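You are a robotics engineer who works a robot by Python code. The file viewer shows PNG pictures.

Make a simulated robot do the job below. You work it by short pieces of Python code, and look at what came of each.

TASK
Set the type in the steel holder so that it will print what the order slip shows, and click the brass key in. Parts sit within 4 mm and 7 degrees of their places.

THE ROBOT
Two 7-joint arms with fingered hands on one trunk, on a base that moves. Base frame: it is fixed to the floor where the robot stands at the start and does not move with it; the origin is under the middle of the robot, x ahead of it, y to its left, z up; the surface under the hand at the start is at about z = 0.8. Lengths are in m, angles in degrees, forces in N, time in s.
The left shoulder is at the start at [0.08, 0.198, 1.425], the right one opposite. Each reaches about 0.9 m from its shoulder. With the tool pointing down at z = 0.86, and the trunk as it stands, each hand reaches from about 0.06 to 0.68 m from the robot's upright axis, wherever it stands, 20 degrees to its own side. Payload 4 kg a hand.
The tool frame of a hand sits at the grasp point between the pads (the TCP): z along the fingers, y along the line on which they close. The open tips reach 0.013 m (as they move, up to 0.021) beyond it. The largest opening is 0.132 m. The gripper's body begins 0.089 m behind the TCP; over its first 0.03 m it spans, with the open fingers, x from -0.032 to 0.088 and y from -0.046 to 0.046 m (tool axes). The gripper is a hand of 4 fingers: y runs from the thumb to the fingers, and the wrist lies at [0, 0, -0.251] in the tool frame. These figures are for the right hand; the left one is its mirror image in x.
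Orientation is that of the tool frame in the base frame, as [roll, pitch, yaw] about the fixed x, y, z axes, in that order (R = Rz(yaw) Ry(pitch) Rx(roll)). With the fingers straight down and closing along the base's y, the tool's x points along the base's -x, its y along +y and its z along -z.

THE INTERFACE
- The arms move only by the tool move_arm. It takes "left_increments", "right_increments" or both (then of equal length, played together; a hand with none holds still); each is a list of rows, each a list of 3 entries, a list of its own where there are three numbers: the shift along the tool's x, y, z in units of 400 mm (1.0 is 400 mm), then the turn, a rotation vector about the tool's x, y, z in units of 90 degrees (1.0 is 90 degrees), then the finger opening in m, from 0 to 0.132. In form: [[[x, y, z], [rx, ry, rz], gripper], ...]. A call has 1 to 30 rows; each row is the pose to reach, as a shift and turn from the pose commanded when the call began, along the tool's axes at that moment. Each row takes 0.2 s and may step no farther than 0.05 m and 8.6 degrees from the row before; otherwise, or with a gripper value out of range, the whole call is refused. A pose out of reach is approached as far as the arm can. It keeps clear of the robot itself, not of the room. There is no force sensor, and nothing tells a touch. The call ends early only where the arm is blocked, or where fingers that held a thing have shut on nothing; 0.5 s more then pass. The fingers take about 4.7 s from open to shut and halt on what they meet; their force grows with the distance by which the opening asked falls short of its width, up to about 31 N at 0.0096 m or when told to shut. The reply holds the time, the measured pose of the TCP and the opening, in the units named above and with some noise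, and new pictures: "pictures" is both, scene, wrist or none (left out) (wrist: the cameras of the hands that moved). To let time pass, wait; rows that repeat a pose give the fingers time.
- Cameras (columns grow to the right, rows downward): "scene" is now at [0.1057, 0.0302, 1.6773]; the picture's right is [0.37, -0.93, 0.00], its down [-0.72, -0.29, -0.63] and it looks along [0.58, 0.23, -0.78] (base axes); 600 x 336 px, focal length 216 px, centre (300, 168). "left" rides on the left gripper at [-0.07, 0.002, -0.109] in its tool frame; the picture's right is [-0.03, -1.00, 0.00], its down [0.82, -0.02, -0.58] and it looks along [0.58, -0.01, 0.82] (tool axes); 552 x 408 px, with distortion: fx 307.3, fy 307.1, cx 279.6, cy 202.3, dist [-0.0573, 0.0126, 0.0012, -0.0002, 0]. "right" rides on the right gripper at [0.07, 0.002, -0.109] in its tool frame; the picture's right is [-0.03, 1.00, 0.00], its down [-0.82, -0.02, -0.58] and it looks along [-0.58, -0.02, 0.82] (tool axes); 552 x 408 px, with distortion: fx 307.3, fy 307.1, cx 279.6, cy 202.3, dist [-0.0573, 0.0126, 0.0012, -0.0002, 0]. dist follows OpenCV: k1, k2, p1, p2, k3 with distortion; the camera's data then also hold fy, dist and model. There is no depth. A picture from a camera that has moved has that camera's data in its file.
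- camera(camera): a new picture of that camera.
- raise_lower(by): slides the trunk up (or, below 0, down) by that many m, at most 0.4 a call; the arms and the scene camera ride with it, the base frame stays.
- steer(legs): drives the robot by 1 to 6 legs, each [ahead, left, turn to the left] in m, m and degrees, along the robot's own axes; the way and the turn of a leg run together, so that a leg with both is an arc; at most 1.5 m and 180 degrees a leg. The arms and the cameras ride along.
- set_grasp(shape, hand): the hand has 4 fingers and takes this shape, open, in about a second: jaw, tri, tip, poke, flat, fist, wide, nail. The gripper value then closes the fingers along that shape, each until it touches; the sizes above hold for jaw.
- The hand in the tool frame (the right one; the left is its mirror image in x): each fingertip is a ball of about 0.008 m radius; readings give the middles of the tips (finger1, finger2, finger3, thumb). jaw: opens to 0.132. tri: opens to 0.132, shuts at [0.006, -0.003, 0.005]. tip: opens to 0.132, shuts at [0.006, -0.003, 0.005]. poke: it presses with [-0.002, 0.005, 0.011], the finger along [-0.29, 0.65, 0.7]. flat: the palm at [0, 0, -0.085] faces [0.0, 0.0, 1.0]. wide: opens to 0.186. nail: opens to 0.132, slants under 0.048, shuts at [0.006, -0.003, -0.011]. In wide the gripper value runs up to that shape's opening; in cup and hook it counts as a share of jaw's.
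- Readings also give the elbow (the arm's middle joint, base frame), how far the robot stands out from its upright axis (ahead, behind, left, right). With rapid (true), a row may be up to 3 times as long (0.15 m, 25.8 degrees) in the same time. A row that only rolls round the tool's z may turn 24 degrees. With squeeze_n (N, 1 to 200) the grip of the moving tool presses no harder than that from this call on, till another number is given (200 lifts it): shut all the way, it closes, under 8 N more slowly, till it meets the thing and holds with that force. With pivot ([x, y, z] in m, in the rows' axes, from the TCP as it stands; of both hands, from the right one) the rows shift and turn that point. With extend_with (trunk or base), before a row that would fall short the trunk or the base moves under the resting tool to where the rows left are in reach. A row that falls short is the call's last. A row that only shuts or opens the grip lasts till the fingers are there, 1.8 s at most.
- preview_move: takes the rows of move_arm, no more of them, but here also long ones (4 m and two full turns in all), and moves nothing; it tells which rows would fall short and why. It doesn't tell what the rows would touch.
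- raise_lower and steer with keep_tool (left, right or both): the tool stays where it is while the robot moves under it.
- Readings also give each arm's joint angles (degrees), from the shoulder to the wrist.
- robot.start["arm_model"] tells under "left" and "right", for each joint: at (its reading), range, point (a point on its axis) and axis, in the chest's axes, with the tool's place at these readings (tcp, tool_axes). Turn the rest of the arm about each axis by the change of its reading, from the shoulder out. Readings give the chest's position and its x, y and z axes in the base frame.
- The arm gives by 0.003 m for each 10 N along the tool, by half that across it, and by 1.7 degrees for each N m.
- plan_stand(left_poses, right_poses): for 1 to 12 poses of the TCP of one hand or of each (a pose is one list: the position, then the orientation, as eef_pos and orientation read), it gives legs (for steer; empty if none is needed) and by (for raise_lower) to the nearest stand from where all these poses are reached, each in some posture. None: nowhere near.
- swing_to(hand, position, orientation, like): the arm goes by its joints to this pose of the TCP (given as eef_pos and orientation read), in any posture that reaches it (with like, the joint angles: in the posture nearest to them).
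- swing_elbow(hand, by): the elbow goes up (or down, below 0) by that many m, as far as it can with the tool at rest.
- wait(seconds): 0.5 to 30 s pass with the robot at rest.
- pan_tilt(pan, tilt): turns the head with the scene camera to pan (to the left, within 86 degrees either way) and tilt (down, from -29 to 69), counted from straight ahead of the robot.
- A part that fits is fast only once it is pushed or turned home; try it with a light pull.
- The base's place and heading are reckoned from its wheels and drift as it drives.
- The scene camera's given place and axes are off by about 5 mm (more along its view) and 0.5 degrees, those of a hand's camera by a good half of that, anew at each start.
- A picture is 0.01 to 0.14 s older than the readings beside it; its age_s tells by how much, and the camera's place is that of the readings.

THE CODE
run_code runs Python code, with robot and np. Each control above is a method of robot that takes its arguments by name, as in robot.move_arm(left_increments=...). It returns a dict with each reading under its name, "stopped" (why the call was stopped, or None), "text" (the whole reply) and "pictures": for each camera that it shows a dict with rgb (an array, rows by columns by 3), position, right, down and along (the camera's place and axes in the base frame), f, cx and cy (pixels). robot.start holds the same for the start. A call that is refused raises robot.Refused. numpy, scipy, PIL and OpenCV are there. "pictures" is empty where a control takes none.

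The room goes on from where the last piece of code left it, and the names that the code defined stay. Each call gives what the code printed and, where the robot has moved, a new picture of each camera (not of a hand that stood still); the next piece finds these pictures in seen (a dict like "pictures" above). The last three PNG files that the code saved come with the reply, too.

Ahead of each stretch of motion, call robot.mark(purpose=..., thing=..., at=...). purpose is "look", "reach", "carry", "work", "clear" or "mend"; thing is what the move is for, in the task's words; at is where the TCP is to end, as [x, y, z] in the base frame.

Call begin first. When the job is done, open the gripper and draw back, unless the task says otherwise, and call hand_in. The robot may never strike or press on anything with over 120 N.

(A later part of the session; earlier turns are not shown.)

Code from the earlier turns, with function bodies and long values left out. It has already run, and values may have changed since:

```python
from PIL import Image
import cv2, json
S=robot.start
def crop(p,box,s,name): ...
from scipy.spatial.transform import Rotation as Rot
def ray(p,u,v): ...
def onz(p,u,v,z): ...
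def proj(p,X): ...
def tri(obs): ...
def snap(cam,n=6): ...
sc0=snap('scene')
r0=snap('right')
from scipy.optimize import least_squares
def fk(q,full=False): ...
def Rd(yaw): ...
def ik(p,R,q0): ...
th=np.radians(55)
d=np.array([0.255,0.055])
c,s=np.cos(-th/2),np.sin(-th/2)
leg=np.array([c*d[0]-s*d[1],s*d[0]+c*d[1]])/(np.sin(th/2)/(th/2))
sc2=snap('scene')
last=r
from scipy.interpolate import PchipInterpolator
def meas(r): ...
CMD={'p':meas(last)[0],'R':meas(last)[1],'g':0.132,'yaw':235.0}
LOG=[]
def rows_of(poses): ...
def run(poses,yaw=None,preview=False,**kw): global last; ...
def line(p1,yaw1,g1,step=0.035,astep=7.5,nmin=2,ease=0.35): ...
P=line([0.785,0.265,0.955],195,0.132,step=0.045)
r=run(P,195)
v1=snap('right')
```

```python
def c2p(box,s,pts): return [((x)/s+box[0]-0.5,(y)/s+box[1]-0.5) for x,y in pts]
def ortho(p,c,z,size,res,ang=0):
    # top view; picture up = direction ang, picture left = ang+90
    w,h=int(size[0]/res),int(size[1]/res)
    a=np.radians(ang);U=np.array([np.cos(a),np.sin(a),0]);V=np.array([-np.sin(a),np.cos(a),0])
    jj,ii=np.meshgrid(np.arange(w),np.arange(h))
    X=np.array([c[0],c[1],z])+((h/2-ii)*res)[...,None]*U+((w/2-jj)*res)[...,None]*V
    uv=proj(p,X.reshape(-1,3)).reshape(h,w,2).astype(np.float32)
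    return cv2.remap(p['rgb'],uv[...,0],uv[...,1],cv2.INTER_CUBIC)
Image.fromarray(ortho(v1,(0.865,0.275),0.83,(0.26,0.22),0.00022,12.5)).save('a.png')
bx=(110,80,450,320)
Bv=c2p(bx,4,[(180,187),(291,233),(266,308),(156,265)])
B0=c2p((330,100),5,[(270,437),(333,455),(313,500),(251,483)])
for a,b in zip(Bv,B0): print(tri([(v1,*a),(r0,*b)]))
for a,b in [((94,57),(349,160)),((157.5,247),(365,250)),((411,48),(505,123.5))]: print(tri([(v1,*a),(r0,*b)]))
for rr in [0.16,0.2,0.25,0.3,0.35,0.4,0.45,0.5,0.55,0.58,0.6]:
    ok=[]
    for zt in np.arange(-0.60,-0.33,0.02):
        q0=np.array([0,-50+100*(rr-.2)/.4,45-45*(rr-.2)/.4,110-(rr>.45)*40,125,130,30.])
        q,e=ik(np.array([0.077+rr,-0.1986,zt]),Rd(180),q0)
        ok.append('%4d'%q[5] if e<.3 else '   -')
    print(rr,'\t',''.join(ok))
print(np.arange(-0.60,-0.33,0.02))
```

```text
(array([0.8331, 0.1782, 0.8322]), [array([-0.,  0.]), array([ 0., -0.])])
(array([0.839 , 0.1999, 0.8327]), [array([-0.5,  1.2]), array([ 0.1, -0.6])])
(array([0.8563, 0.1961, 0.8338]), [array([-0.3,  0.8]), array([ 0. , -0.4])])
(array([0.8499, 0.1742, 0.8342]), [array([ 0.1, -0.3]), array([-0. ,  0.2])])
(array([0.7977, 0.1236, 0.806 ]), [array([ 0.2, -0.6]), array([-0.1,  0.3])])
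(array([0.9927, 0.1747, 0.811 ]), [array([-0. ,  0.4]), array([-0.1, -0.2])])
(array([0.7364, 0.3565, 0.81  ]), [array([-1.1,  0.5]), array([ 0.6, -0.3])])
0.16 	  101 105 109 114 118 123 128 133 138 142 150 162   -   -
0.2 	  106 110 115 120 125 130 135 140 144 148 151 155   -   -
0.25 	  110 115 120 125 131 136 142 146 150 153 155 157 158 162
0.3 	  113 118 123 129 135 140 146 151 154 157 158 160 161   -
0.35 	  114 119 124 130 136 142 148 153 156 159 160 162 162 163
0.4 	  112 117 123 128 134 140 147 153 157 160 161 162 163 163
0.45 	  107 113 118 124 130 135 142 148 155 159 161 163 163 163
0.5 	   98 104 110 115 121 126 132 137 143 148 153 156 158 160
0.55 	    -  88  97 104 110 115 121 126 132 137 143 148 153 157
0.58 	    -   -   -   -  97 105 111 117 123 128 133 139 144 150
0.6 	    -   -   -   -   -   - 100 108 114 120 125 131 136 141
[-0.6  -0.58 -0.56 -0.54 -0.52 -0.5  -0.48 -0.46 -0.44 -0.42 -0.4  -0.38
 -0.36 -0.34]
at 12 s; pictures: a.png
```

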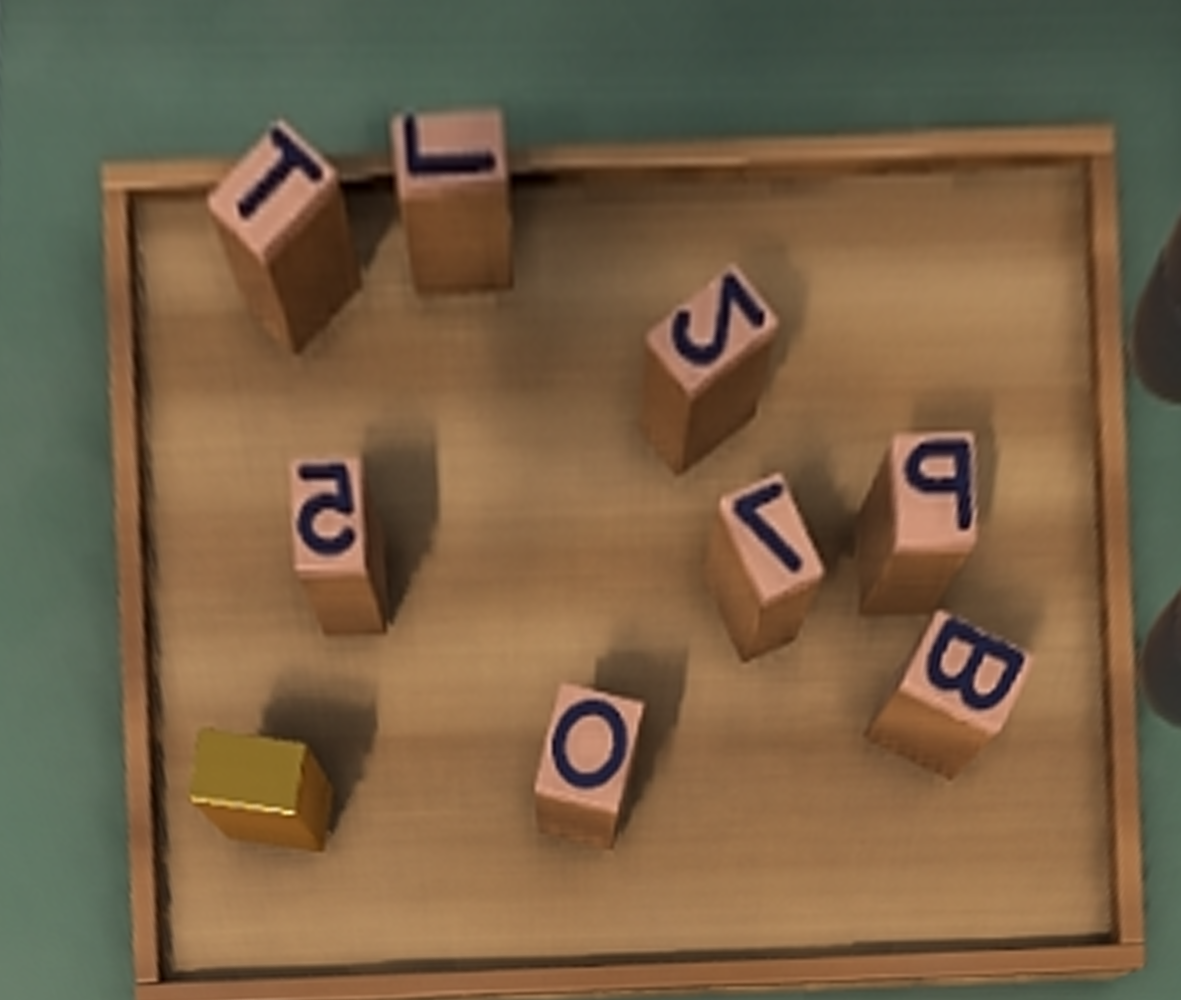

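```python
from scipy.ndimage import map_coordinates, gaussian_filter
def o2w(pt,c=(0.865,0.275),size=(0.26,0.22),res=0.00022,ang=12.5):
    w,h=int(size[0]/res),int(size[1]/res);a=np.radians(ang)
    return np.array(c)+(h/2-pt[1])*res*np.array([np.cos(a),np.sin(a)])+(w/2-pt[0])*res*np.array([-np.sin(a),np.cos(a)])
init={'L':((450,145),-75,.015),'T':((272,190),-28,.016),'2':((712,330),143,.015),'7':((771,537),40,.015),'O':((590,747),0,.019),'B':((968,672),75,.018),'P':((934,492),10,.018),'5':((328,515),14,.015),'K':((250,772),95,.016)}
def dirv(a): return np.array([np.cos(np.radians(a)),np.sin(np.radians(a)),0])
def rect(b):
    x,y,z,a,l,w=b; U=dirv(a);V=dirv(a+90);c=np.array([x,y,z])
    return np.array([c+U*l/2+V*w/2,c+U*l/2-V*w/2,c-U*l/2-V*w/2,c-U*l/2+V*w/2])
def edgepts(img,A,B,p,rng=2.5,n=9,sign=None,m=0.15,ref=None):
    # subpixel edge points near the projected segment A-B; normal points away from ref (pixel)
    ts=np.linspace(m,1-m,n); uv=proj(p,A+ts[:,None]*(B-A)); d=uv[-1]-uv[0]; d/=np.linalg.norm(d); nn=np.array([-d[1],d[0]])
    if ref is not None and nn@(uv.mean(0)-ref)<0: nn=-nn
    ss=np.arange(-rng,rng+.01,0.1); out=[]
    for q in uv:
        f=lambda o: np.mean([map_coordinates(img,[(q[1]+k*d[1]+(ss+o)*nn[1]),(q[0]+k*d[0]+(ss+o)*nn[0])],order=1) for k in(-1,0,1)],0)
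        gr=f(0.6)-f(-0.6); gr=np.abs(gr) if sign is None else gr*sign
        i=gr.argmax(); w=np.clip(gr-0.6*gr[i],0,None)*(np.abs(ss-ss[i])<1.5)
        if gr[i]>3 and 0<i<len(ss)-1: out.append(q+nn*(w@ss/w.sum()))
    return np.array(out).reshape(-1,2)
def linres(p,A,B,pts):
    if len(pts)==0: return np.zeros(0)
    K=np.array([[p['f'],0,p['cx']],[0,p['fy'],p['cy']],[0,0,1]])
    xy=cv2.undistortPoints(pts.reshape(-1,1,2).astype(float),K,np.array(p['dist']))[:,0]
    D=p['along']+xy[:,:1]*p['right']+xy[:,1:]*p['down']
    n=np.cross(A-p['position'],B-p['position']); n/=np.hypot(n@p['right'],n@p['down'])
    return D@n*p['f']
def chan(p,k): 
    f=p['f32']
    return gaussian_filter({'b':f[...,2],'r':f[...,0],'y':f[...,1]-f[...,2],'g':f[...,1],'m':f.mean(2)}[k],0.5)
def fitrect(p,b,free=(0,1,3,4,5),ch='b',rng=2.5,edges=(0,1,2,3),sign=-1):
    b=np.array(b,float); img=chan(p,ch); free=list(free)
    for it in range(3):
        C=rect(b); ref=proj(p,b[:3])[0]
        E={i:edgepts(img,C[i],C[(i+1)%4],p,rng if it==0 else 1.8,sign=sign,ref=ref) for i in edges}
        def f(x):
            bb=b.copy();bb[free]=x;C=rect(bb)
            return np.concatenate([linres(p,C[i],C[(i+1)%4],E[i]) for i in E])
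        s=least_squares(f,b[free],x_scale=np.array([.001,.001,.001,1,.001,.001])[free],loss='soft_l1',f_scale=0.3); b[free]=s.x
    return b,E,np.sqrt(np.mean(s.fun**2))
def draw(p,polys,box,s,name,pts=(),gam=1):
    im=p['rgb'][box[1]:box[3],box[0]:box[2]]
    if gam!=1: im=(255*(im/255)**gam).astype(np.uint8)
    im=cv2.resize(im,None,fx=s,fy=s,interpolation=cv2.INTER_CUBIC)
    T=lambda uv:((np.array(uv)+.5-box[:2])*s-.5)
    for P in polys:
        cv2.polylines(im,[np.round(T(proj(p,P))*16).astype(np.int32)],len(P)>2,(0,255,0),1,cv2.LINE_AA,4)
    for q in pts: cv2.circle(im,tuple(np.round(T(q)).astype(int).tolist()),2,(255,0,0),-1)
    Image.fromarray(im).save(name)
def wire(b,h):
    C=rect(b);D=C-[0,0,h]; return [C,D]+[np.array([C[i],D[i]]) for i in range(4)]
ZT=0.833;PC={};E1={}
for k,(pt,a,w) in init.items():
    X=onz(v1,*proj(v1,np.r_[o2w(pt),0.83])[0],ZT)
    b,E,e=fitrect(v1,[X[0],X[1],ZT,a,.024,w],ch='y' if k=='K' else 'b'); PC[k]=b;E1[k]=E; print(k,b,round(e,2))
draw(v1,sum([wire(b,0.03) for b in PC.values()],[]),(140,85,400,260),5,'a.png')
print(run(line([0.93,0.335,0.885],215,0.04),preview=True))
print(run(line([0.945,0.33,0.83],195,0.04),preview=True))
```

```text
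L [  0.9306   0.3211   0.833  -71.2648   0.0237   0.0159] 0.18
T [  0.9144   0.3572   0.833  -31.6897   0.0249   0.0169] 0.11
2 [  0.9052   0.2571   0.833  140.7885   0.0255   0.0163] 0.2
7 [ 0.8638  0.2348  0.833  36.5605  0.0242  0.015 ] 0.13
O [ 0.8105  0.2634  0.833  -1.3953  0.0246  0.0187] 0.09
B [ 0.8446  0.1867  0.833  76.8072  0.0235  0.02  ] 0.13
P [ 0.8812  0.202   0.833  14.0097  0.0256  0.0179] 0.2
5 [ 0.8479  0.3299  0.833  14.5283  0.0253  0.0152] 0.25
K [ 0.7891  0.3348  0.833  94.3325  0.0234  0.0161] 0.13
every row is in reach
right fingertips at the last pose, as now bent (base frame): [[0.872, 0.385, 0.88], [0.902, 0.405, 0.88], [0.987, 0.284, 0.88], [0.957, 0.264, 0.88]]
right hand would fall short: row 8 (row 8: the arm is stretched; short by 0.012 m and 0.0 degrees; the last pose is in reach with the trunk moved by -0.05 m; with extend_with the robot looks for a place from which the rows are in reach)
right fingertips at the last pose, as now bent (base frame): [[0.908, 0.397, 0.825], [0.943, 0.406, 0.825], [0.981, 0.263, 0.825], [0.946, 0.254, 0.825]]
at 12 s; pictures: scene, a.png
```

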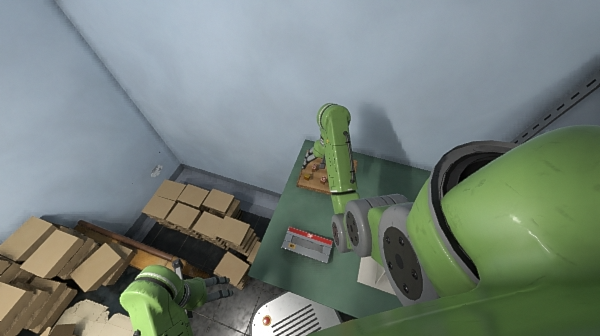

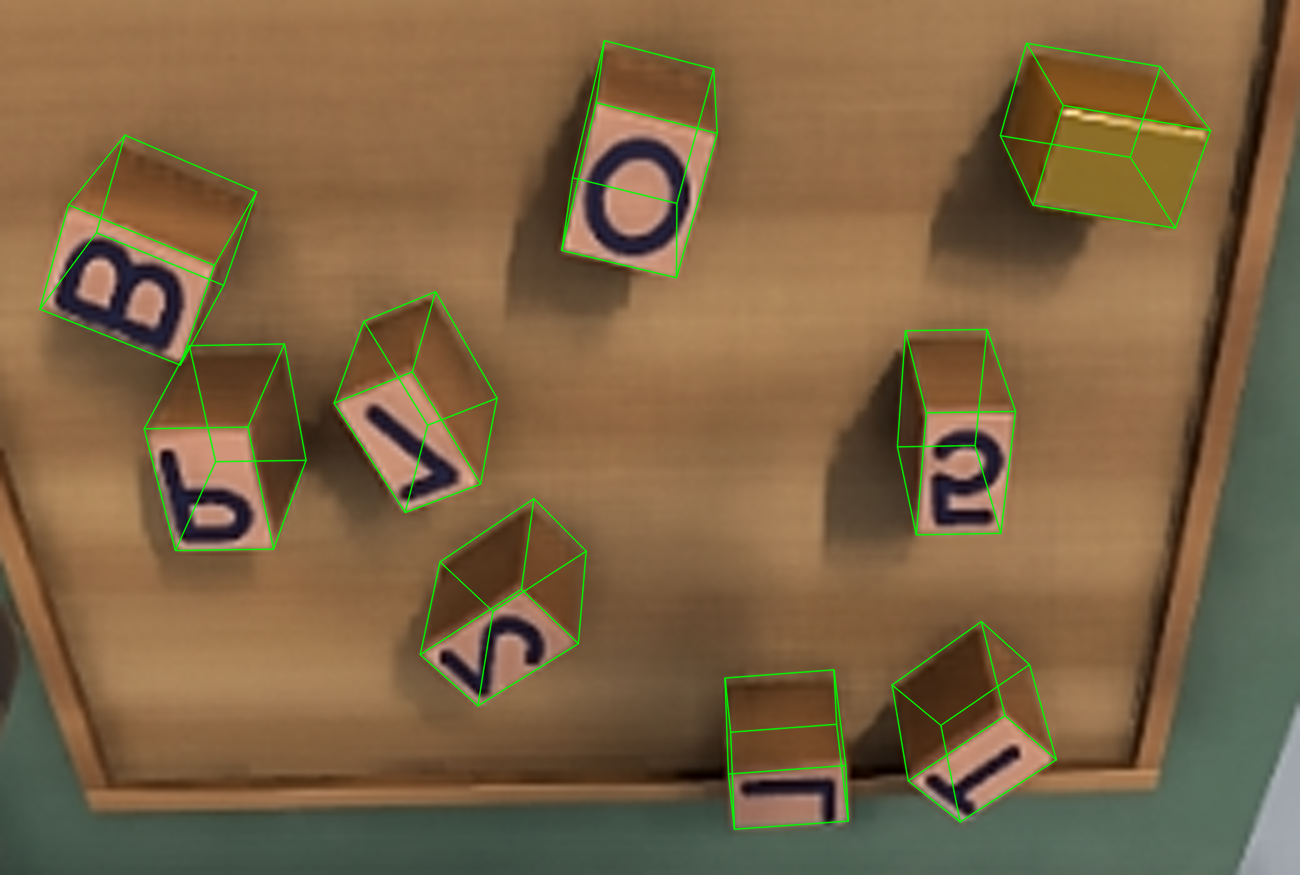

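```python
robot.mark(purpose="reach",thing="type L",at=[0.93,0.33,0.875])
r=robot.raise_lower(by=-0.06); print(r['text'])
CMD['p']=CMD['p']+[0,0,-0.06]
P=[(p,R,0.036) for p,R,g in line([0.93,0.33,0.875],200,0.036,nmin=13)]
print(run(P,preview=True))
r=run(P,200); print(r['right_fingertips'])
v2=snap('right')
print(v2['rs'][-1].keys())
draw(v2,sum([wire(b,0.03) for b in PC.values()],[]),(0,0,552,408),2.5,'a.png')
```

```text
t: 13.3
left_eef_pos: [0.2331, 0.3723, 0.849]
left_orientation: [179.9, 0.0, -124.9]
left_finger_gap: 0.1319
left_shape: jaw
left_fingertips: [[-0.0176, 0.0742, 0.0049], [0.0179, 0.0746, 0.0053], [0.018, -0.0743, 0.0049], [-0.0189, -0.0748, 0.0048]]
left_joint angles: [0.9, -34.1, 9.3, 135.3, 123.7, 143.2, -147.2]
left_elbow: [0.0631, 0.1255, 1.0266]
right_eef_pos: [0.7872, 0.2664, 0.8909]
right_orientation: [179.4, 1.6, -164.9]
right_finger_gap: 0.1318
right_shape: tip
right_fingertips: [[0.0174, 0.0739, 0.0053], [-0.0182, 0.0735, 0.0046], [-0.0179, -0.0737, 0.0048], [0.0179, -0.074, 0.0051]]
right_joint angles: [16.5, 28.9, -26.2, 117.4, 104.5, 165.1, 38.0]
right_elbow: [0.5604, 0.0857, 1.0189]
trunk travel left (down, up): [-0.744, 0.096]
robot x, y, heading: [0.2545, 0.0576, 55.0]
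stands out: [0.552, 0.275, 0.283, 0.397]
chest position: [0.2567, 0.0565, 1.3349]
chest axes: [[0.5728, 0.8197, -0.0013], [-0.8197, 0.5728, 0.0003], [0.001, 0.0008, 1.0]]
head pan, tilt: [-25.0, 55.9]
every row is in reach
right fingertips at the last pose, as now bent (base frame): [[0.89, 0.395, 0.872], [0.924, 0.407, 0.873], [0.975, 0.268, 0.872], [0.941, 0.256, 0.871]]
t 16.8 n 13 stopped None pos [0.9321 0.3312 0.8772] err mm [2.1 1.2 2.2] rot err [ 1.15 -1.39  0.01] gap 0.0349 q [20.6, 52.4, -20.0, 68.1, 137.9, 122.3, 62.3] chest [0.2566, 0.0572, 1.335]
[[0.0184, 0.0258, 0.0053], [-0.0186, 0.0262, 0.0053], [-0.0189, -0.0267, 0.0048], [0.0182, -0.0255, 0.0045]]
dict_keys(['stopped', 'text', 'taken', 'pictures'])
at 17 s; pictures: scene, right, left, a.png
```

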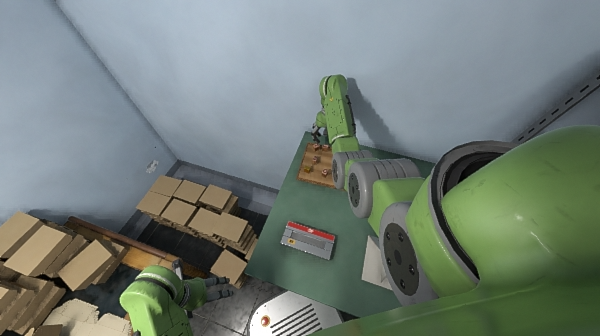

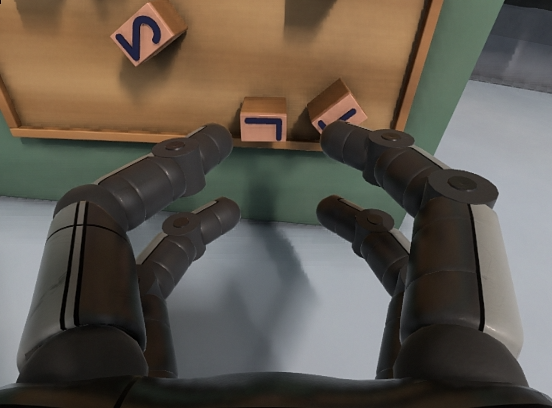

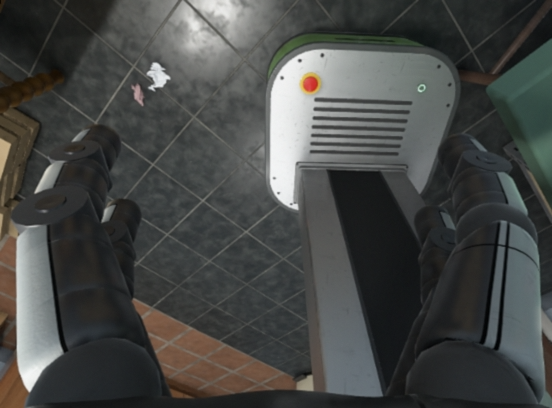

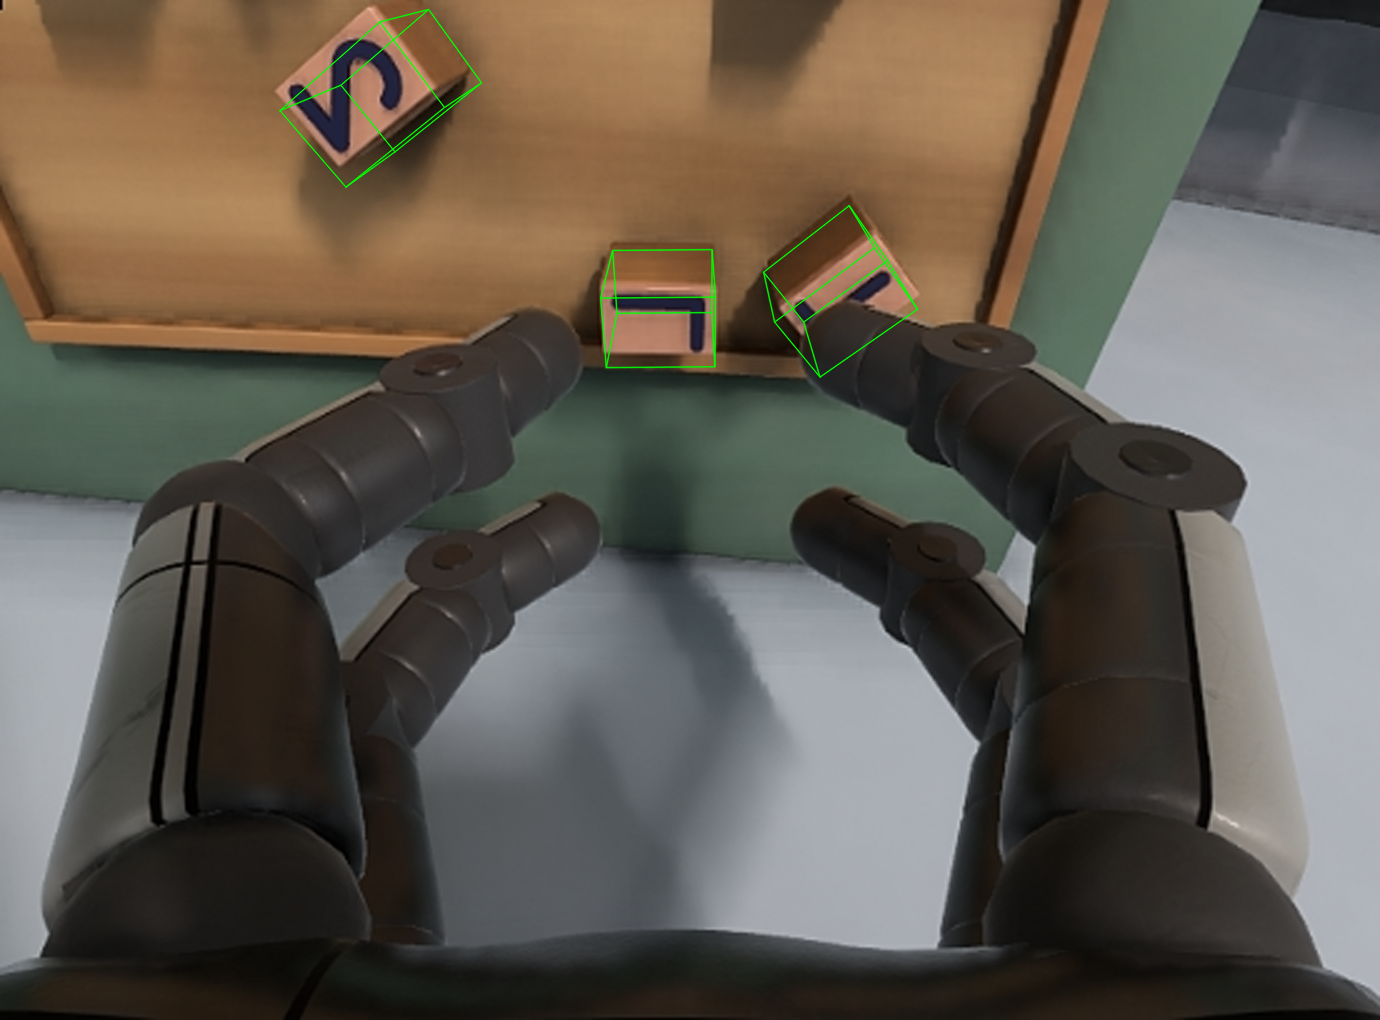

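```python
def camR(p): return np.stack([p['right'],p['down'],p['along']],1)
for p,rr in [(r0,S),(v1,LOG[0][1]),(v2,LOG[1][1])]:
    a,R=meas(rr); print(R.T@(p['position']-a),Rot.from_matrix(R.T@camR(p)).as_rotvec(degrees=True))
CT=np.mean([meas(rr)[1].T@(p['position']-meas(rr)[0]) for p,rr in [(r0,S),(v1,LOG[0][1]),(v2,LOG[1][1])]],0)
CR=Rot.from_matrix([meas(rr)[1].T@camR(p) for p,rr in [(r0,S),(v1,LOG[0][1]),(v2,LOG[1][1])]]).mean().as_matrix()
def toolof(p):
    R=Rot.from_matrix(camR(p)).as_matrix()@CR.T; return p['position']-R@CT,R
def adj(p,c,d=None):
    # c: camera mount correction (tool frame mm, deg); d: tool pose correction (world mm, deg)
    a,R=toolof(p.get('raw',p))
    if d is not None: a=a+d[:3]/1000; R=Rot.from_rotvec(d[3:],degrees=True).as_matrix()@R
    q=dict(p); q['raw']=p.get('raw',p); M=R@Rot.from_rotvec(c[3:],degrees=True).as_matrix()@CR
    q.update(position=a+R@(CT+c[:3]/1000),right=M[:,0],down=M[:,1],along=M[:,2],tp=a,tR=R); return q
def ballc(p,X,r=0.008):
    d=X-p['position'];L=np.linalg.norm(d);d/=L;e1=np.cross(d,p['down']);e1/=np.linalg.norm(e1);e2=np.cross(d,e1)
    t=np.linspace(0,2*np.pi,40); return X+r/np.sqrt(1-(r/L)**2)*(np.cos(t)[:,None]*e1+np.sin(t)[:,None]*e2)
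q=adj(v2,np.zeros(6))
draw(q,[ballc(q,q['tp']+q['tR']@np.array([sx*.018,sy*.026,.005])) for sx in(1,-1) for sy in(1,-1)],(170,85,400,250),6,'a.png',gam=.7)
```

```text
[ 0.0694  0.0024 -0.1082] [-27.4303 -28.0954  88.295 ]
[ 0.0677  0.0027 -0.1097] [-27.3817 -28.1877  88.3262]
[ 0.0697  0.001  -0.1102] [-27.3377 -28.1089  88.2559]
at 17 s; pictures: a.png
```

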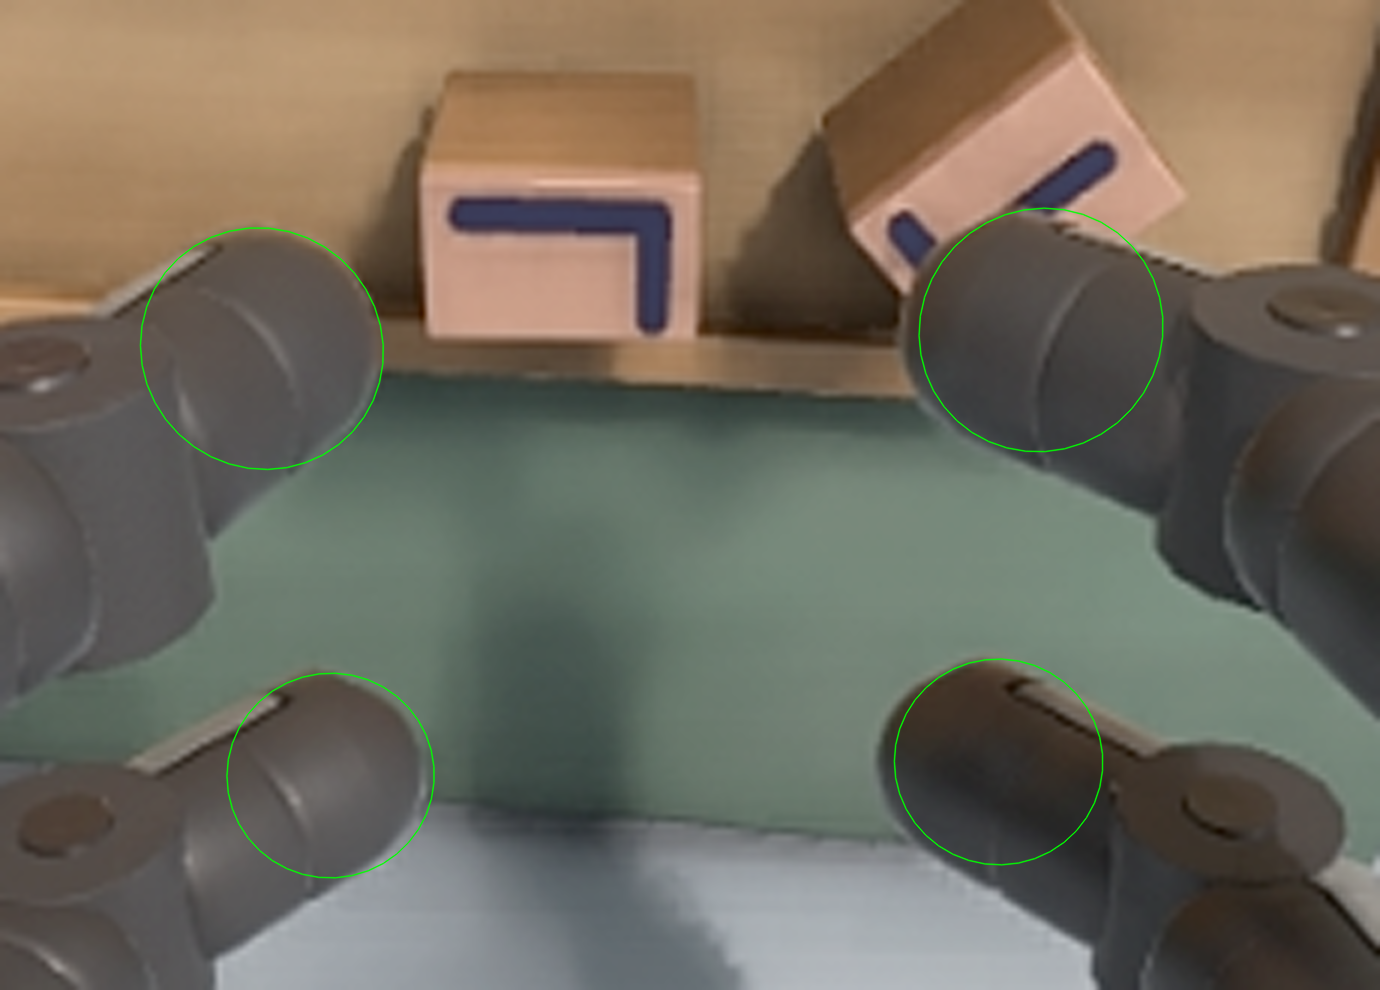

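```python
CT=np.array([0.0696,0.002,-0.1093])
def balledge(p,q,Xt,angs,rng=4):
    X=q['tp']+q['tR']@Xt; c=proj(q,X)[0]; rad=np.linalg.norm(proj(q,ballc(q,X))-c,axis=1).mean()
    img=[gaussian_filter(p['f32'][...,k],.5) for k in range(3)]; out=[]
    ss=np.arange(rad-rng,rad+rng,.1)
    for a in np.radians(angs):
        n=np.array([np.cos(a),np.sin(a)])
        f=lambda o: np.mean([map_coordinates(i,[c[1]+(ss+o)*n[1],c[0]+(ss+o)*n[0]],order=1) for i in img],0)
        gr=f(.6)-f(-.6);i=gr.argmax();w=np.clip(gr-.6*gr[i],0,None)*(abs(ss-ss[i])<1.5)
        if gr[i]>5: out.append(c+n*(w@ss/w.sum()))
    return np.array(out)
BE=[]
for p,gid,y in[(v2,0,.026),(v1,1,.074)]:
    q=adj(p,np.zeros(6))
    for sx in(1,-1):
        for sy in(1,-1):
            a0=(-35 if gid==0 else -50); an=np.arange(-65,66,10)+(a0 if sy<0 else 180-a0)
            BE.append((p,gid,np.array([sx*.018,sy*y,.005]),balledge(p,q,np.array([sx*.018,sy*y,.005]),an)))
def rays(p,pts):
    K=np.array([[p['f'],0,p['cx']],[0,p['fy'],p['cy']],[0,0,1]])
    xy=cv2.undistortPoints(np.array(pts,float).reshape(-1,1,2),K,np.array(p['dist']))[:,0]
    D=p['along']+xy[:,:1]*p['right']+xy[:,1:]*p['down']; return D/np.linalg.norm(D,axis=1)[:,None]
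def ballres(c,ex):
    out=[]
    for p,gid,Xt,pts in BE:
        q=adj(p,c); X=q['tp']+q['tR']@(Xt+[0,np.sign(Xt[1])*ex[gid]/1000,0])-q['position'];L=np.linalg.norm(X)
        out.append((np.arccos(rays(q,pts)@X/L)-np.arcsin((.008+ex[2]/1000)/L))*307)
    return out
s=least_squares(lambda x:np.r_[np.concatenate(ballres(x[:6],x[6:]))/1.0,x[:3]/3,x[3:6]/.3,x[6:8]/.3,x[8]/.5],np.zeros(9),loss='soft_l1')
print(s.x,[np.round([b.mean(),b.std()],2) for b in ballres(s.x[:6],s.x[6:])])
CAL=s.x[:6].copy()
OBS=[(v1,k,E1[k]) for k in PC]
for k,uvs in {'L':[(264,127)],'2':[(142,34)]}.items():
    b=PC[k].copy(); b[:3]=onz(v2,*uvs[0],ZT)
    b,E,e=fitrect(v2,b,rng=3.5); print(k,b,e); OBS.append((v2,k,E))
def BA(OBS,PC,verbose=True):
    views=[]
    for p,k,E in OBS:
        if not any(p is v for v in views): views.append(p)
    ks=sorted({k for p,k,E in OBS}); nv=len(views)
    def unpack(x):
        c=x[:6];ex=x[6:9];z=x[9]/1000;d=x[10:10+6*nv].reshape(nv,6);o=x[10+6*nv:].reshape(-1,5)
        return c,ex,z,d,{k:np.array([a[0]/1000,a[1]/1000,z,a[2],a[3]/1000,a[4]/1000]) for k,a in zip(ks,o)}
    def f(x):
        c,ex,z,d,B=unpack(x); Q=[adj(v,c,d[i]) for i,v in enumerate(views)]
        out=[np.concatenate(ballres(c,ex)),c[:3]/3,c[3:]/.3,ex/.3,(d/[.5,.5,.5,.07,.07,.07]).ravel()]
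        for p,k,E in OBS:
            q=Q[[p is v for v in views].index(True)];C=rect(B[k])
            out+=[linres(q,C[i],C[(i+1)%4],E[i])/1.2 for i in E]
        return np.concatenate(out)
    x0=np.r_[CAL,0,0,0,833,np.zeros(6*nv),np.concatenate([PC[k][[0,1,3,4,5]]*[1000,1000,1,1000,1000] for k in ks])]
    s=least_squares(f,x0,loss='soft_l1'); c,ex,z,d,B=unpack(s.x)
    if verbose:
        print('cal',c,ex,'z',z);print(d.round(2))
        for k in B: print(k,B[k])
    return c,z,B
c_,z_,B_=BA(OBS,PC)
```

```text
[-1.0401  1.9733 -0.8114  0.4569  0.2986  0.0268 -0.1223 -1.1824 -0.1733] [array([-0.03,  0.83]), array([0.15, 0.35]), array([0.18, 0.45]), array([-0.29,  0.31]), array([-0.09,  0.43]), array([0.44, 1.  ]), array([-0.05,  0.24]), array([0.07, 0.96])]
L [  0.9278   0.3201   0.833  -72.8701   0.0241   0.0155] 0.4082216053066616
2 [  0.9021   0.2556   0.833  140.6486   0.0247   0.0157] 0.08297808963562035
cal [-0.9712  1.6637 -0.7298  0.3483  0.2642 -0.0276] [-0.1096 -1.1729 -0.1515] z 0.8374966814807745
[[-0.05  0.19  0.04  0.01  0.    0.01]
 [ 0.05 -0.19 -0.04 -0.01 -0.    0.  ]]
2 [  0.9013   0.2574   0.8375 140.7258   0.0243   0.0154]
5 [ 0.845   0.3288  0.8375 14.3163  0.0247  0.0149]
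7 [ 0.8611  0.2356  0.8375 36.6886  0.0237  0.0148]
B [ 0.8424  0.1882  0.8375 76.9633  0.0232  0.0197]
K [ 0.7875  0.3336  0.8375 94.398   0.0229  0.0158]
L [  0.9261   0.3204   0.8375 -72.933    0.0234   0.0152]
O [ 0.8087  0.2637  0.8375 -1.3267  0.0241  0.0184]
P [ 0.8782  0.2034  0.8375 14.1022  0.025   0.0176]
T [  0.9098   0.3554   0.8375 -31.4692   0.0244   0.0164]
at 17 s; pictures: none, as the robot has not moved
```

```python
PC.update(B_); CAL=c_; ZT=z_
def sync(p):
    a,R=toolof(p.get('raw',p)); CMD['p']=a; CMD['R']=R
def hold(P,g): return [(p,R,g) for p,R,_ in P]
sync(v2)
yaw=PC['L'][3]+180
tgt=np.r_[PC['L'][:2],0.859]-0.018*dirv(yaw)
P=hold(line(tgt,yaw,0.026,astep=8),0.026)
print(run(P,preview=True))
robot.mark(purpose="reach",thing="type L",at=[float(tgt[0]),float(tgt[1]),0.836])
r=run(P,yaw); print(r['right_fingertips'])
v3=snap('right'); q=adj(v3,CAL); print(q['tp'])
def tips(q,g): return [ballc(q,q['tp']+q['tR']@np.array([sx*.018,sy*(g/2+.008),.005])) for sx in(1,-1) for sy in(1,-1)]
draw(q,sum([wire(PC[k],0.03) for k in 'L2P7'],[])+tips(q,.026),(100,0,500,300),3.5,'a.png')
```

```text
every row is in reach
right fingertips at the last pose, as now bent (base frame): [[0.951, 0.329, 0.853], [0.962, 0.295, 0.853], [0.912, 0.279, 0.853], [0.901, 0.314, 0.853]]
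t 20.0 n 14 stopped None pos [0.9315 0.3054 0.8583] err mm [ 0.1  2.2 -0.7] rot err [-0.    0.    0.23] gap 0.0252 q [22.7, 47.8, -14.8, 65.6, 137.8, 122.1, 152.9] chest [0.2565, 0.057, 1.335]
[[0.0179, 0.0213, 0.0048], [-0.0171, 0.0208, 0.0055], [-0.0176, -0.0209, 0.0048], [0.0177, -0.0204, 0.0052]]
[0.9311 0.3041 0.8586]
at 20 s; pictures: scene, right, a.png
```

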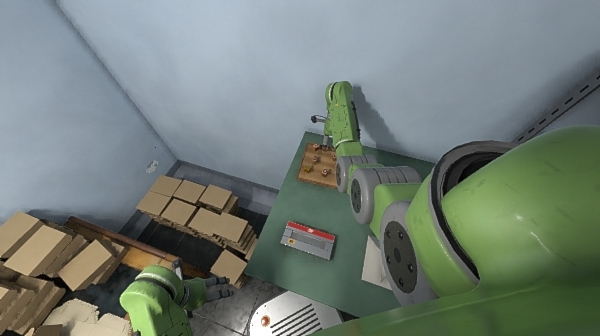

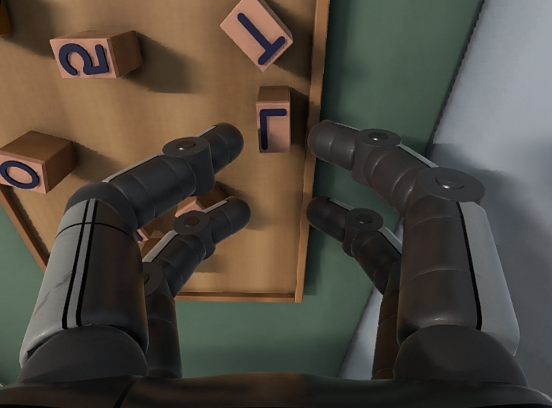

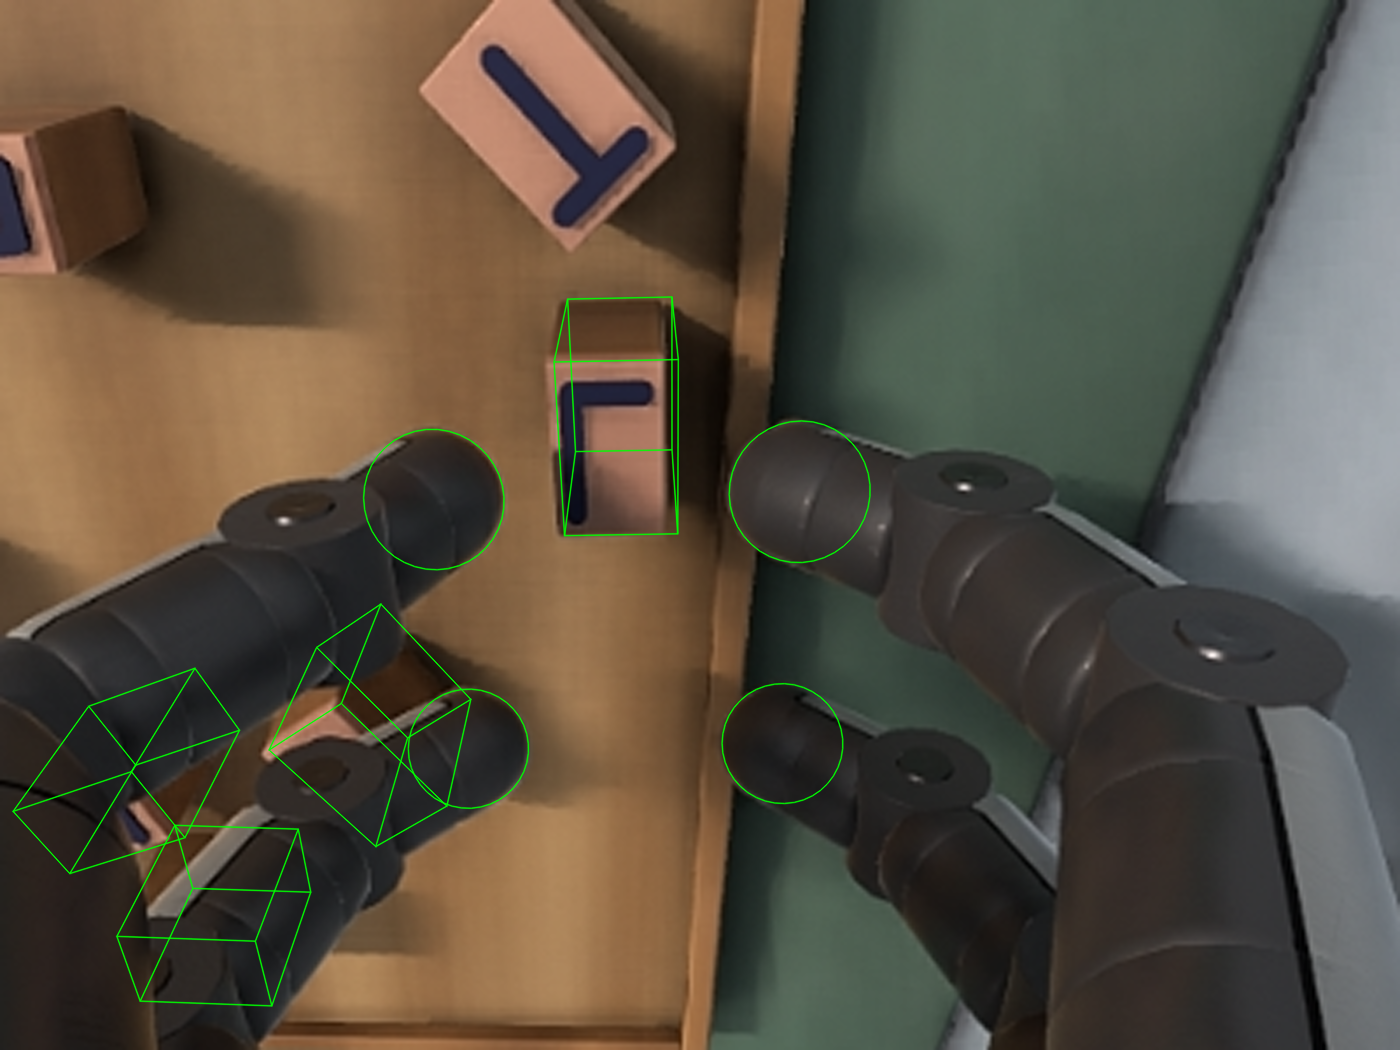

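```python
def addobs(p,ks,rng=4):
    q=adj(p,CAL); out={}
    for k in ks:
        b,E,e=fitrect(q,PC[k],rng=rng,ch='y' if k=='K' else 'b'); print(k,b,round(e,2),[len(x) for x in E.values()]); OBS.append((p,k,E)); out[k]=b
    return out
f3=addobs(v3,'L5')
b,E,e=fitrect(adj(v3,CAL),PC['T'],rng=4); print(b,e,[len(x) for x in E.values()])
E={i:x[x[:,1]>3] for i,x in E.items()}; OBS.append((v3,'T',E))
c_,z_,B_=BA(OBS,PC)
q=adj(v3,c_)
draw(q,sum([wire(B_[k],0.03) for k in 'LT5O'],[])+tips(q,.026),(0,0,350,200),4,'a.png')
```

```text
L [  0.9247   0.3195   0.8375 -74.2262   0.0245   0.015 ] 0.44 [6, 9, 9, 9]
5 [ 0.8436  0.3286  0.8375 14.6827  0.0248  0.0149] 0.14 [9, 9, 9, 9]
[  0.5285   0.5916   0.8375 -31.2062  -0.8715   0.0103] 0.4078645963584573 [0, 0, 8, 0]
cal [-1.084   1.579  -1.0202  0.3118  0.3687 -0.0431] [-0.0761 -1.0633 -0.1393] z 0.8385524305652728
[[ 0.08  0.37  0.23  0.03 -0.   -0.01]
 [-0.5  -0.28 -0.08 -0.01  0.    0.  ]
 [ 0.33 -0.05 -0.13  0.    0.    0.02]]
2 [  0.9004   0.2576   0.8386 140.7478   0.0241   0.0153]
5 [ 0.8444  0.3289  0.8386 14.6672  0.0246  0.0148]
7 [ 0.8604  0.2358  0.8386 36.7013  0.0236  0.0147]
B [ 0.8418  0.1886  0.8386 76.9736  0.0231  0.0196]
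K [ 0.7871  0.3335  0.8386 94.382   0.0229  0.0157]
L [  0.925    0.3201   0.8386 -73.9081   0.0237   0.0149]
O [ 0.8082  0.2639  0.8386 -1.333   0.024   0.0183]
P [ 0.8774  0.2038  0.8386 14.1213  0.0249  0.0175]
T [  0.909    0.3551   0.8386 -30.7327   0.024    0.0163]
at 20 s; pictures: a.png
```

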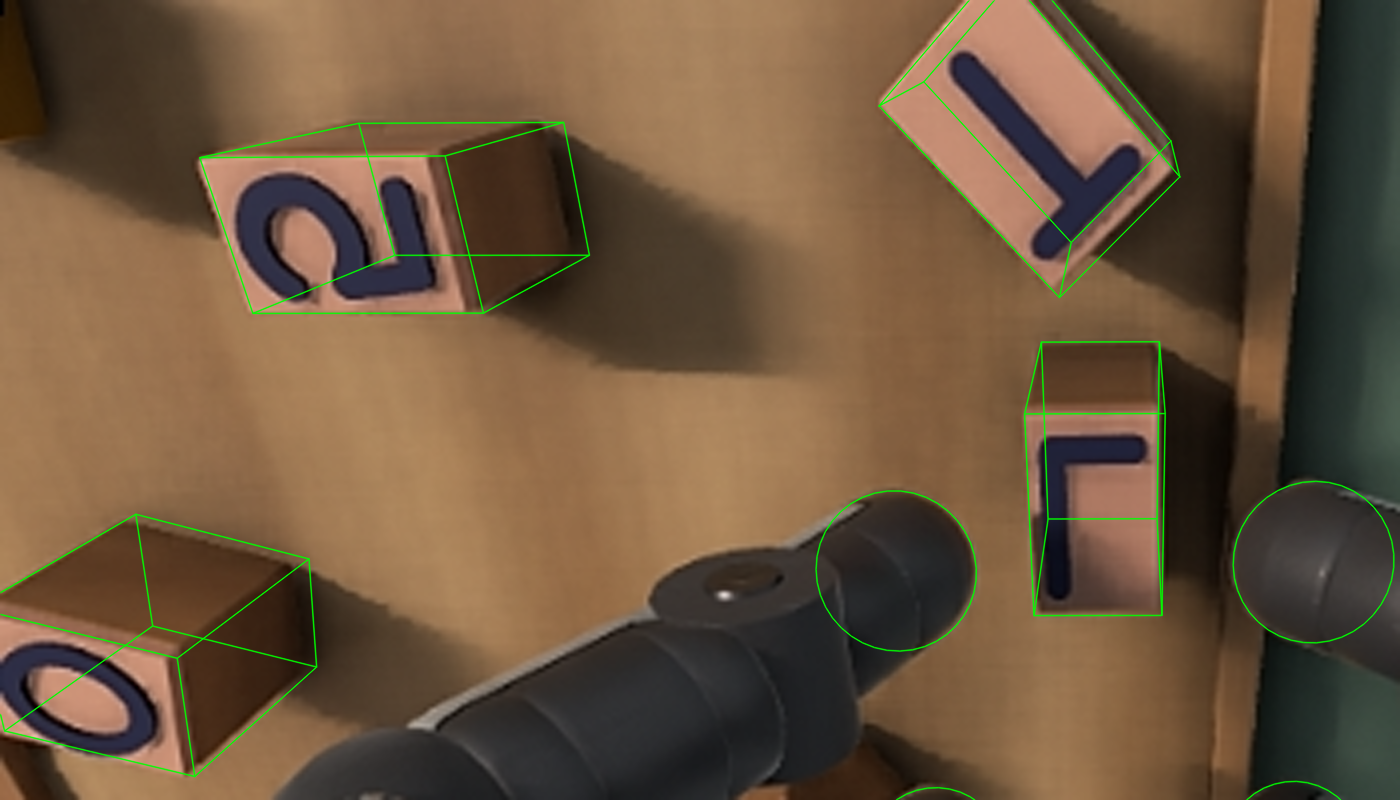

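```python
OBS.pop(); PC.update({k:v for k,v in B_.items() if k!='T'}); PC['T'][:3]=B_['T'][:3]; CAL=c_; ZT=0.838
sync(v3)
yaw=106.2
tgt=np.r_[0.9248,0.3198,0.837]-0.018*dirv(yaw)
P=line(tgt,yaw,0.026,nmin=4,ease=.7)
P+=[(tgt,Rd(yaw),0.011)]
r=run(P,yaw,squeeze_n=8); print(r['right_fingertips'])
v4=snap('right'); q=adj(v4,CAL); print(q['tp'])
draw(q,sum([wire(PC[k],0.03) for k in 'L'],[])+tips(q,.015),(150,40,410,250),5,'a.png')
```

```text
t 22.6 n 5 stopped None pos [0.9304 0.3026 0.8356] err mm [ 0.6  0.1 -1.4] rot err [-0.25  0.14  0.1 ] gap 0.0115 q [22.8, 47.9, -15.5, 62.4, 140.9, 116.5, 157.0] chest [0.2565, 0.057, 1.335]
[[0.0185, 0.0128, 0.0053], [-0.0179, 0.0065, 0.0035], [-0.0182, -0.0072, 0.0033], [0.0185, -0.0126, 0.0051]]
[0.9314 0.3025 0.8365]
at 23 s; pictures: scene, right, a.png
```

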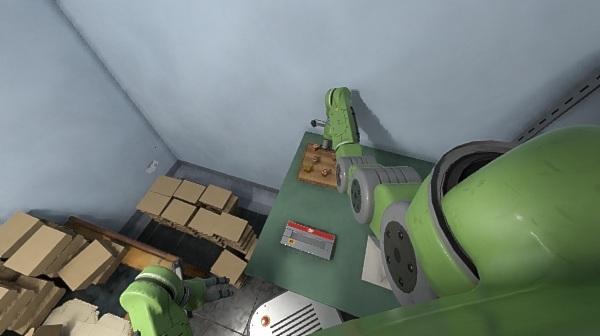

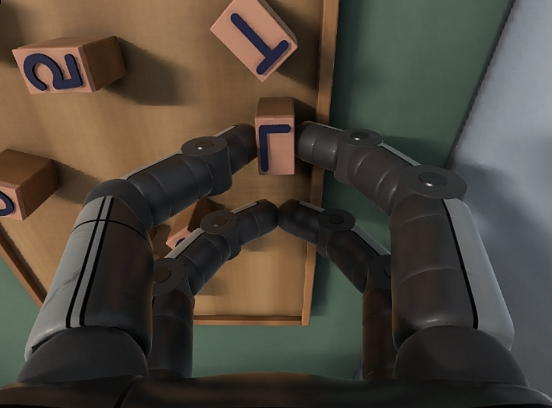

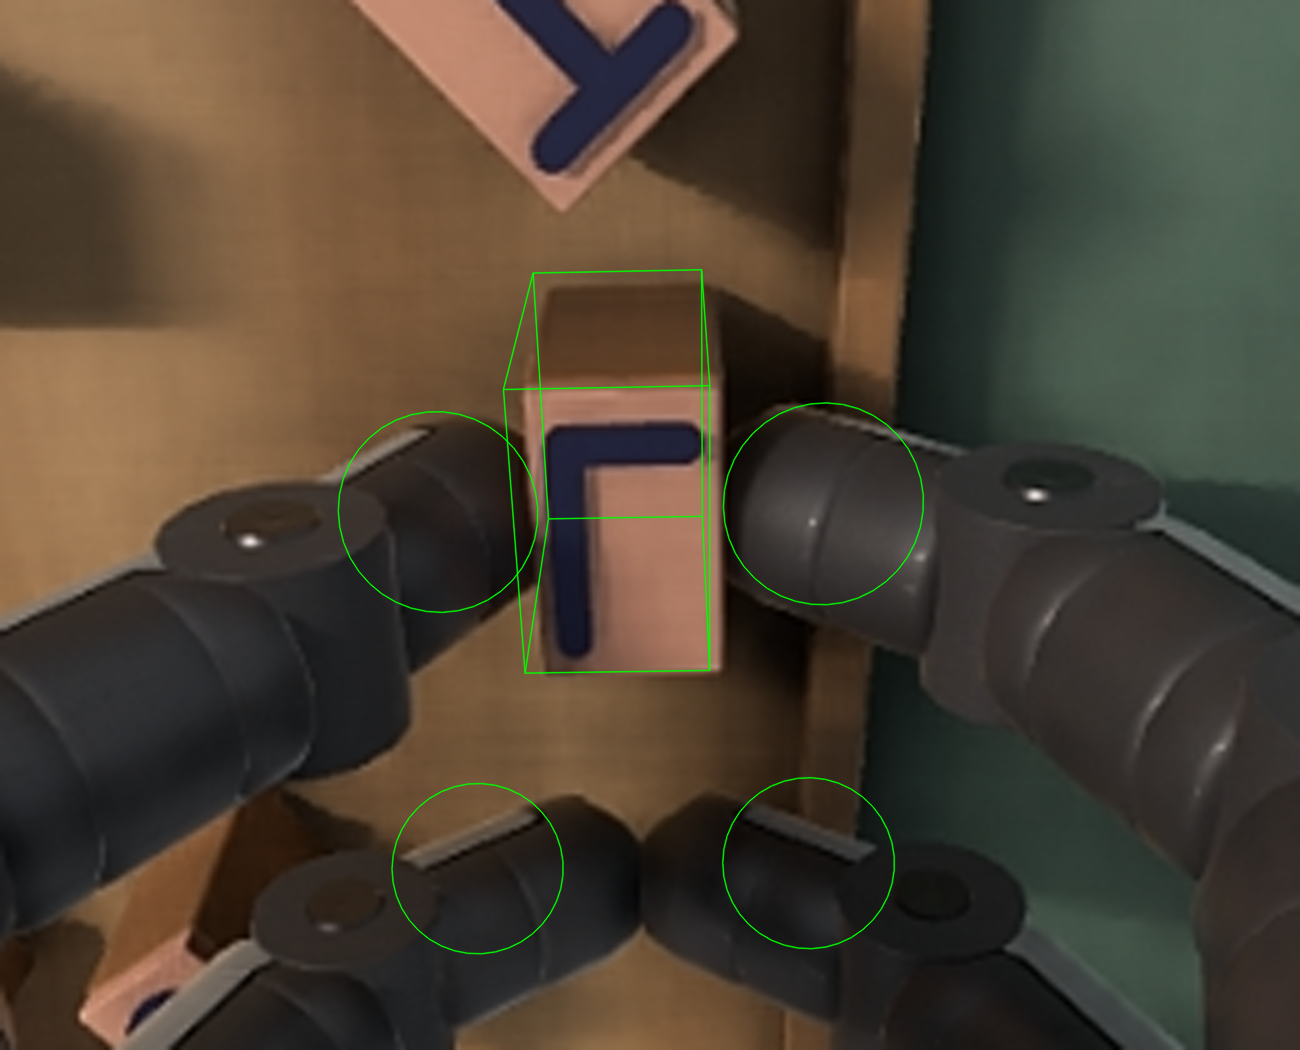

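```python
b0=(250,110);b2=(180,70)
H0=c2p(b0,6,[(198,513),(427,546),(411,650),(176,612),(222,552),(382,581),(378,606),(216,578)])
H2=c2p(b2,4.5,[(490,677),(703,745),(676,850),(454,773),(506,717),(657,768),(649,803),(497,750)])
for a,b in zip(H0,H2): print(tri([(sc0,*a),(sc2,*b)]), onz(sc2,*b,0.82))
print(tri([(sc0,*c2p(b0,6,[(226,124)])[0]),(sc2,*c2p(b2,4.5,[(567,270)])[0])]))
print(onz(v1,381.5,276,0.8))
```

```text
(array([0.5497, 0.2904, 0.8491]), [array([0.3, 0. ]), array([-0.4, -0.1])]) [0.5588 0.2958 0.82  ]
(array([0.5835, 0.1247, 0.853 ]), [array([-0.1,  0. ]), array([0.1, 0. ])]) [0.5947 0.1252 0.82  ]
(array([0.5128, 0.1106, 0.8307]), [array([ 0.1, -0. ]), array([-0.1, -0. ])]) [0.5155 0.1101 0.82  ]
(array([0.4793, 0.2783, 0.8274]), [array([0., 0.]), array([-0.1, -0. ])]) [0.4808 0.2796 0.82  ]
(array([0.5334, 0.2654, 0.8342]), [array([0.1, 0. ]), array([-0.1, -0. ])]) [0.5374 0.2678 0.82  ]
(array([0.5592, 0.1484, 0.826 ]), [array([ 0.1, -0. ]), array([-0.2, -0. ])]) [0.5613 0.1481 0.82  ]
(array([0.5275, 0.1414, 0.8484]), [array([ 0.1, -0. ]), array([-0.1, -0. ])]) [0.5352 0.1418 0.82  ]
(array([0.5046, 0.2558, 0.85  ]), [array([0.2, 0. ]), array([-0.3, -0.1])]) [0.512  0.2605 0.82  ]
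(array([0.9752, 0.4587, 0.8256]), [array([0., 0.]), array([-0.1, -0. ])])
[0.9935 0.4548 0.8   ]
at 23 s; pictures: none, as the robot has not moved
```

```python
def path(wps,g=None,step=0.04,astep=7.8,v0=0.012,v1=0.012,acc=0.012):
    # wps: [(x,y,z,yaw)], smooth curve, gentle start and end
    W=np.array([np.r_[CMD['p'],CMD['yaw']]]+[np.array(w,float) for w in wps])
    seg=np.maximum(np.linalg.norm(np.diff(W[:,:3],axis=0),axis=1),np.abs(np.diff(W[:,3]))*step/astep)
    s=np.r_[0,np.cumsum(seg)]; F=PchipInterpolator(s,W)(np.linspace(0,s[-1],800))
    ds=np.maximum(np.linalg.norm(np.diff(F[:,:3],axis=0),axis=1),np.abs(np.diff(F[:,3]))*step/astep); S_=np.r_[0,np.cumsum(ds)]
    for n in range(2,80):
        i=np.arange(n); v=np.minimum(step,np.minimum(v0+acc*i,v1+acc*(n-1-i)))
        if v.sum()>=S_[-1]: break
    t=np.cumsum(v)*S_[-1]/v.sum()
    Q=np.stack([np.interp(t,S_,F[:,k]) for k in range(4)],1)
    return [(q[:3],Rd(q[3]),CMD['g'] if g is None else g) for q in Q]
sync(v4)
p0=CMD['p']; yaw=192.5
tgt=np.r_[0.545,0.157,0.866]+0.022*dirv(12.5)-0.018*dirv(yaw)
P=path([(p0[0]-.002,p0[1],0.868,107),(p0[0]-0.03,p0[1]-0.01,0.879,113),(0.78,0.25,0.877,143),(0.70,0.22,0.866,165),(*tgt,yaw)])
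print(len(P),run(P,preview=True))
robot.mark(purpose="carry",thing="type L",at=[0.564,0.157,0.836])
r=run(P,yaw); print(r['right_fingertips'])
v5=snap('right'); q=adj(v5,CAL); print(q['tp'])
crop(v5,(140,0,552,220),3.4,'a.png')
```

```text
15 every row is in reach
right fingertips at the last pose, as now bent (base frame): [[0.562, 0.177, 0.86], [0.598, 0.178, 0.862], [0.601, 0.165, 0.862], [0.567, 0.151, 0.86]]
t 26.9 n 15 stopped None pos [0.5817 0.1677 0.8647] err mm [-2.4  2.  -1.3] rot err [ 0.   0.  -0.4] gap 0.0101 q [1.5, -36.4, 25.6, 123.7, 119.3, 148.5, 71.0] chest [0.2545, 0.0555, 1.3362]
[[0.0177, 0.0156, 0.0057], [-0.0184, 0.0101, 0.0038], [-0.0175, -0.0095, 0.0047], [0.0185, -0.0126, 0.0051]]
[0.5808 0.1677 0.8626]
at 27 s; pictures: scene, right, a.png
```

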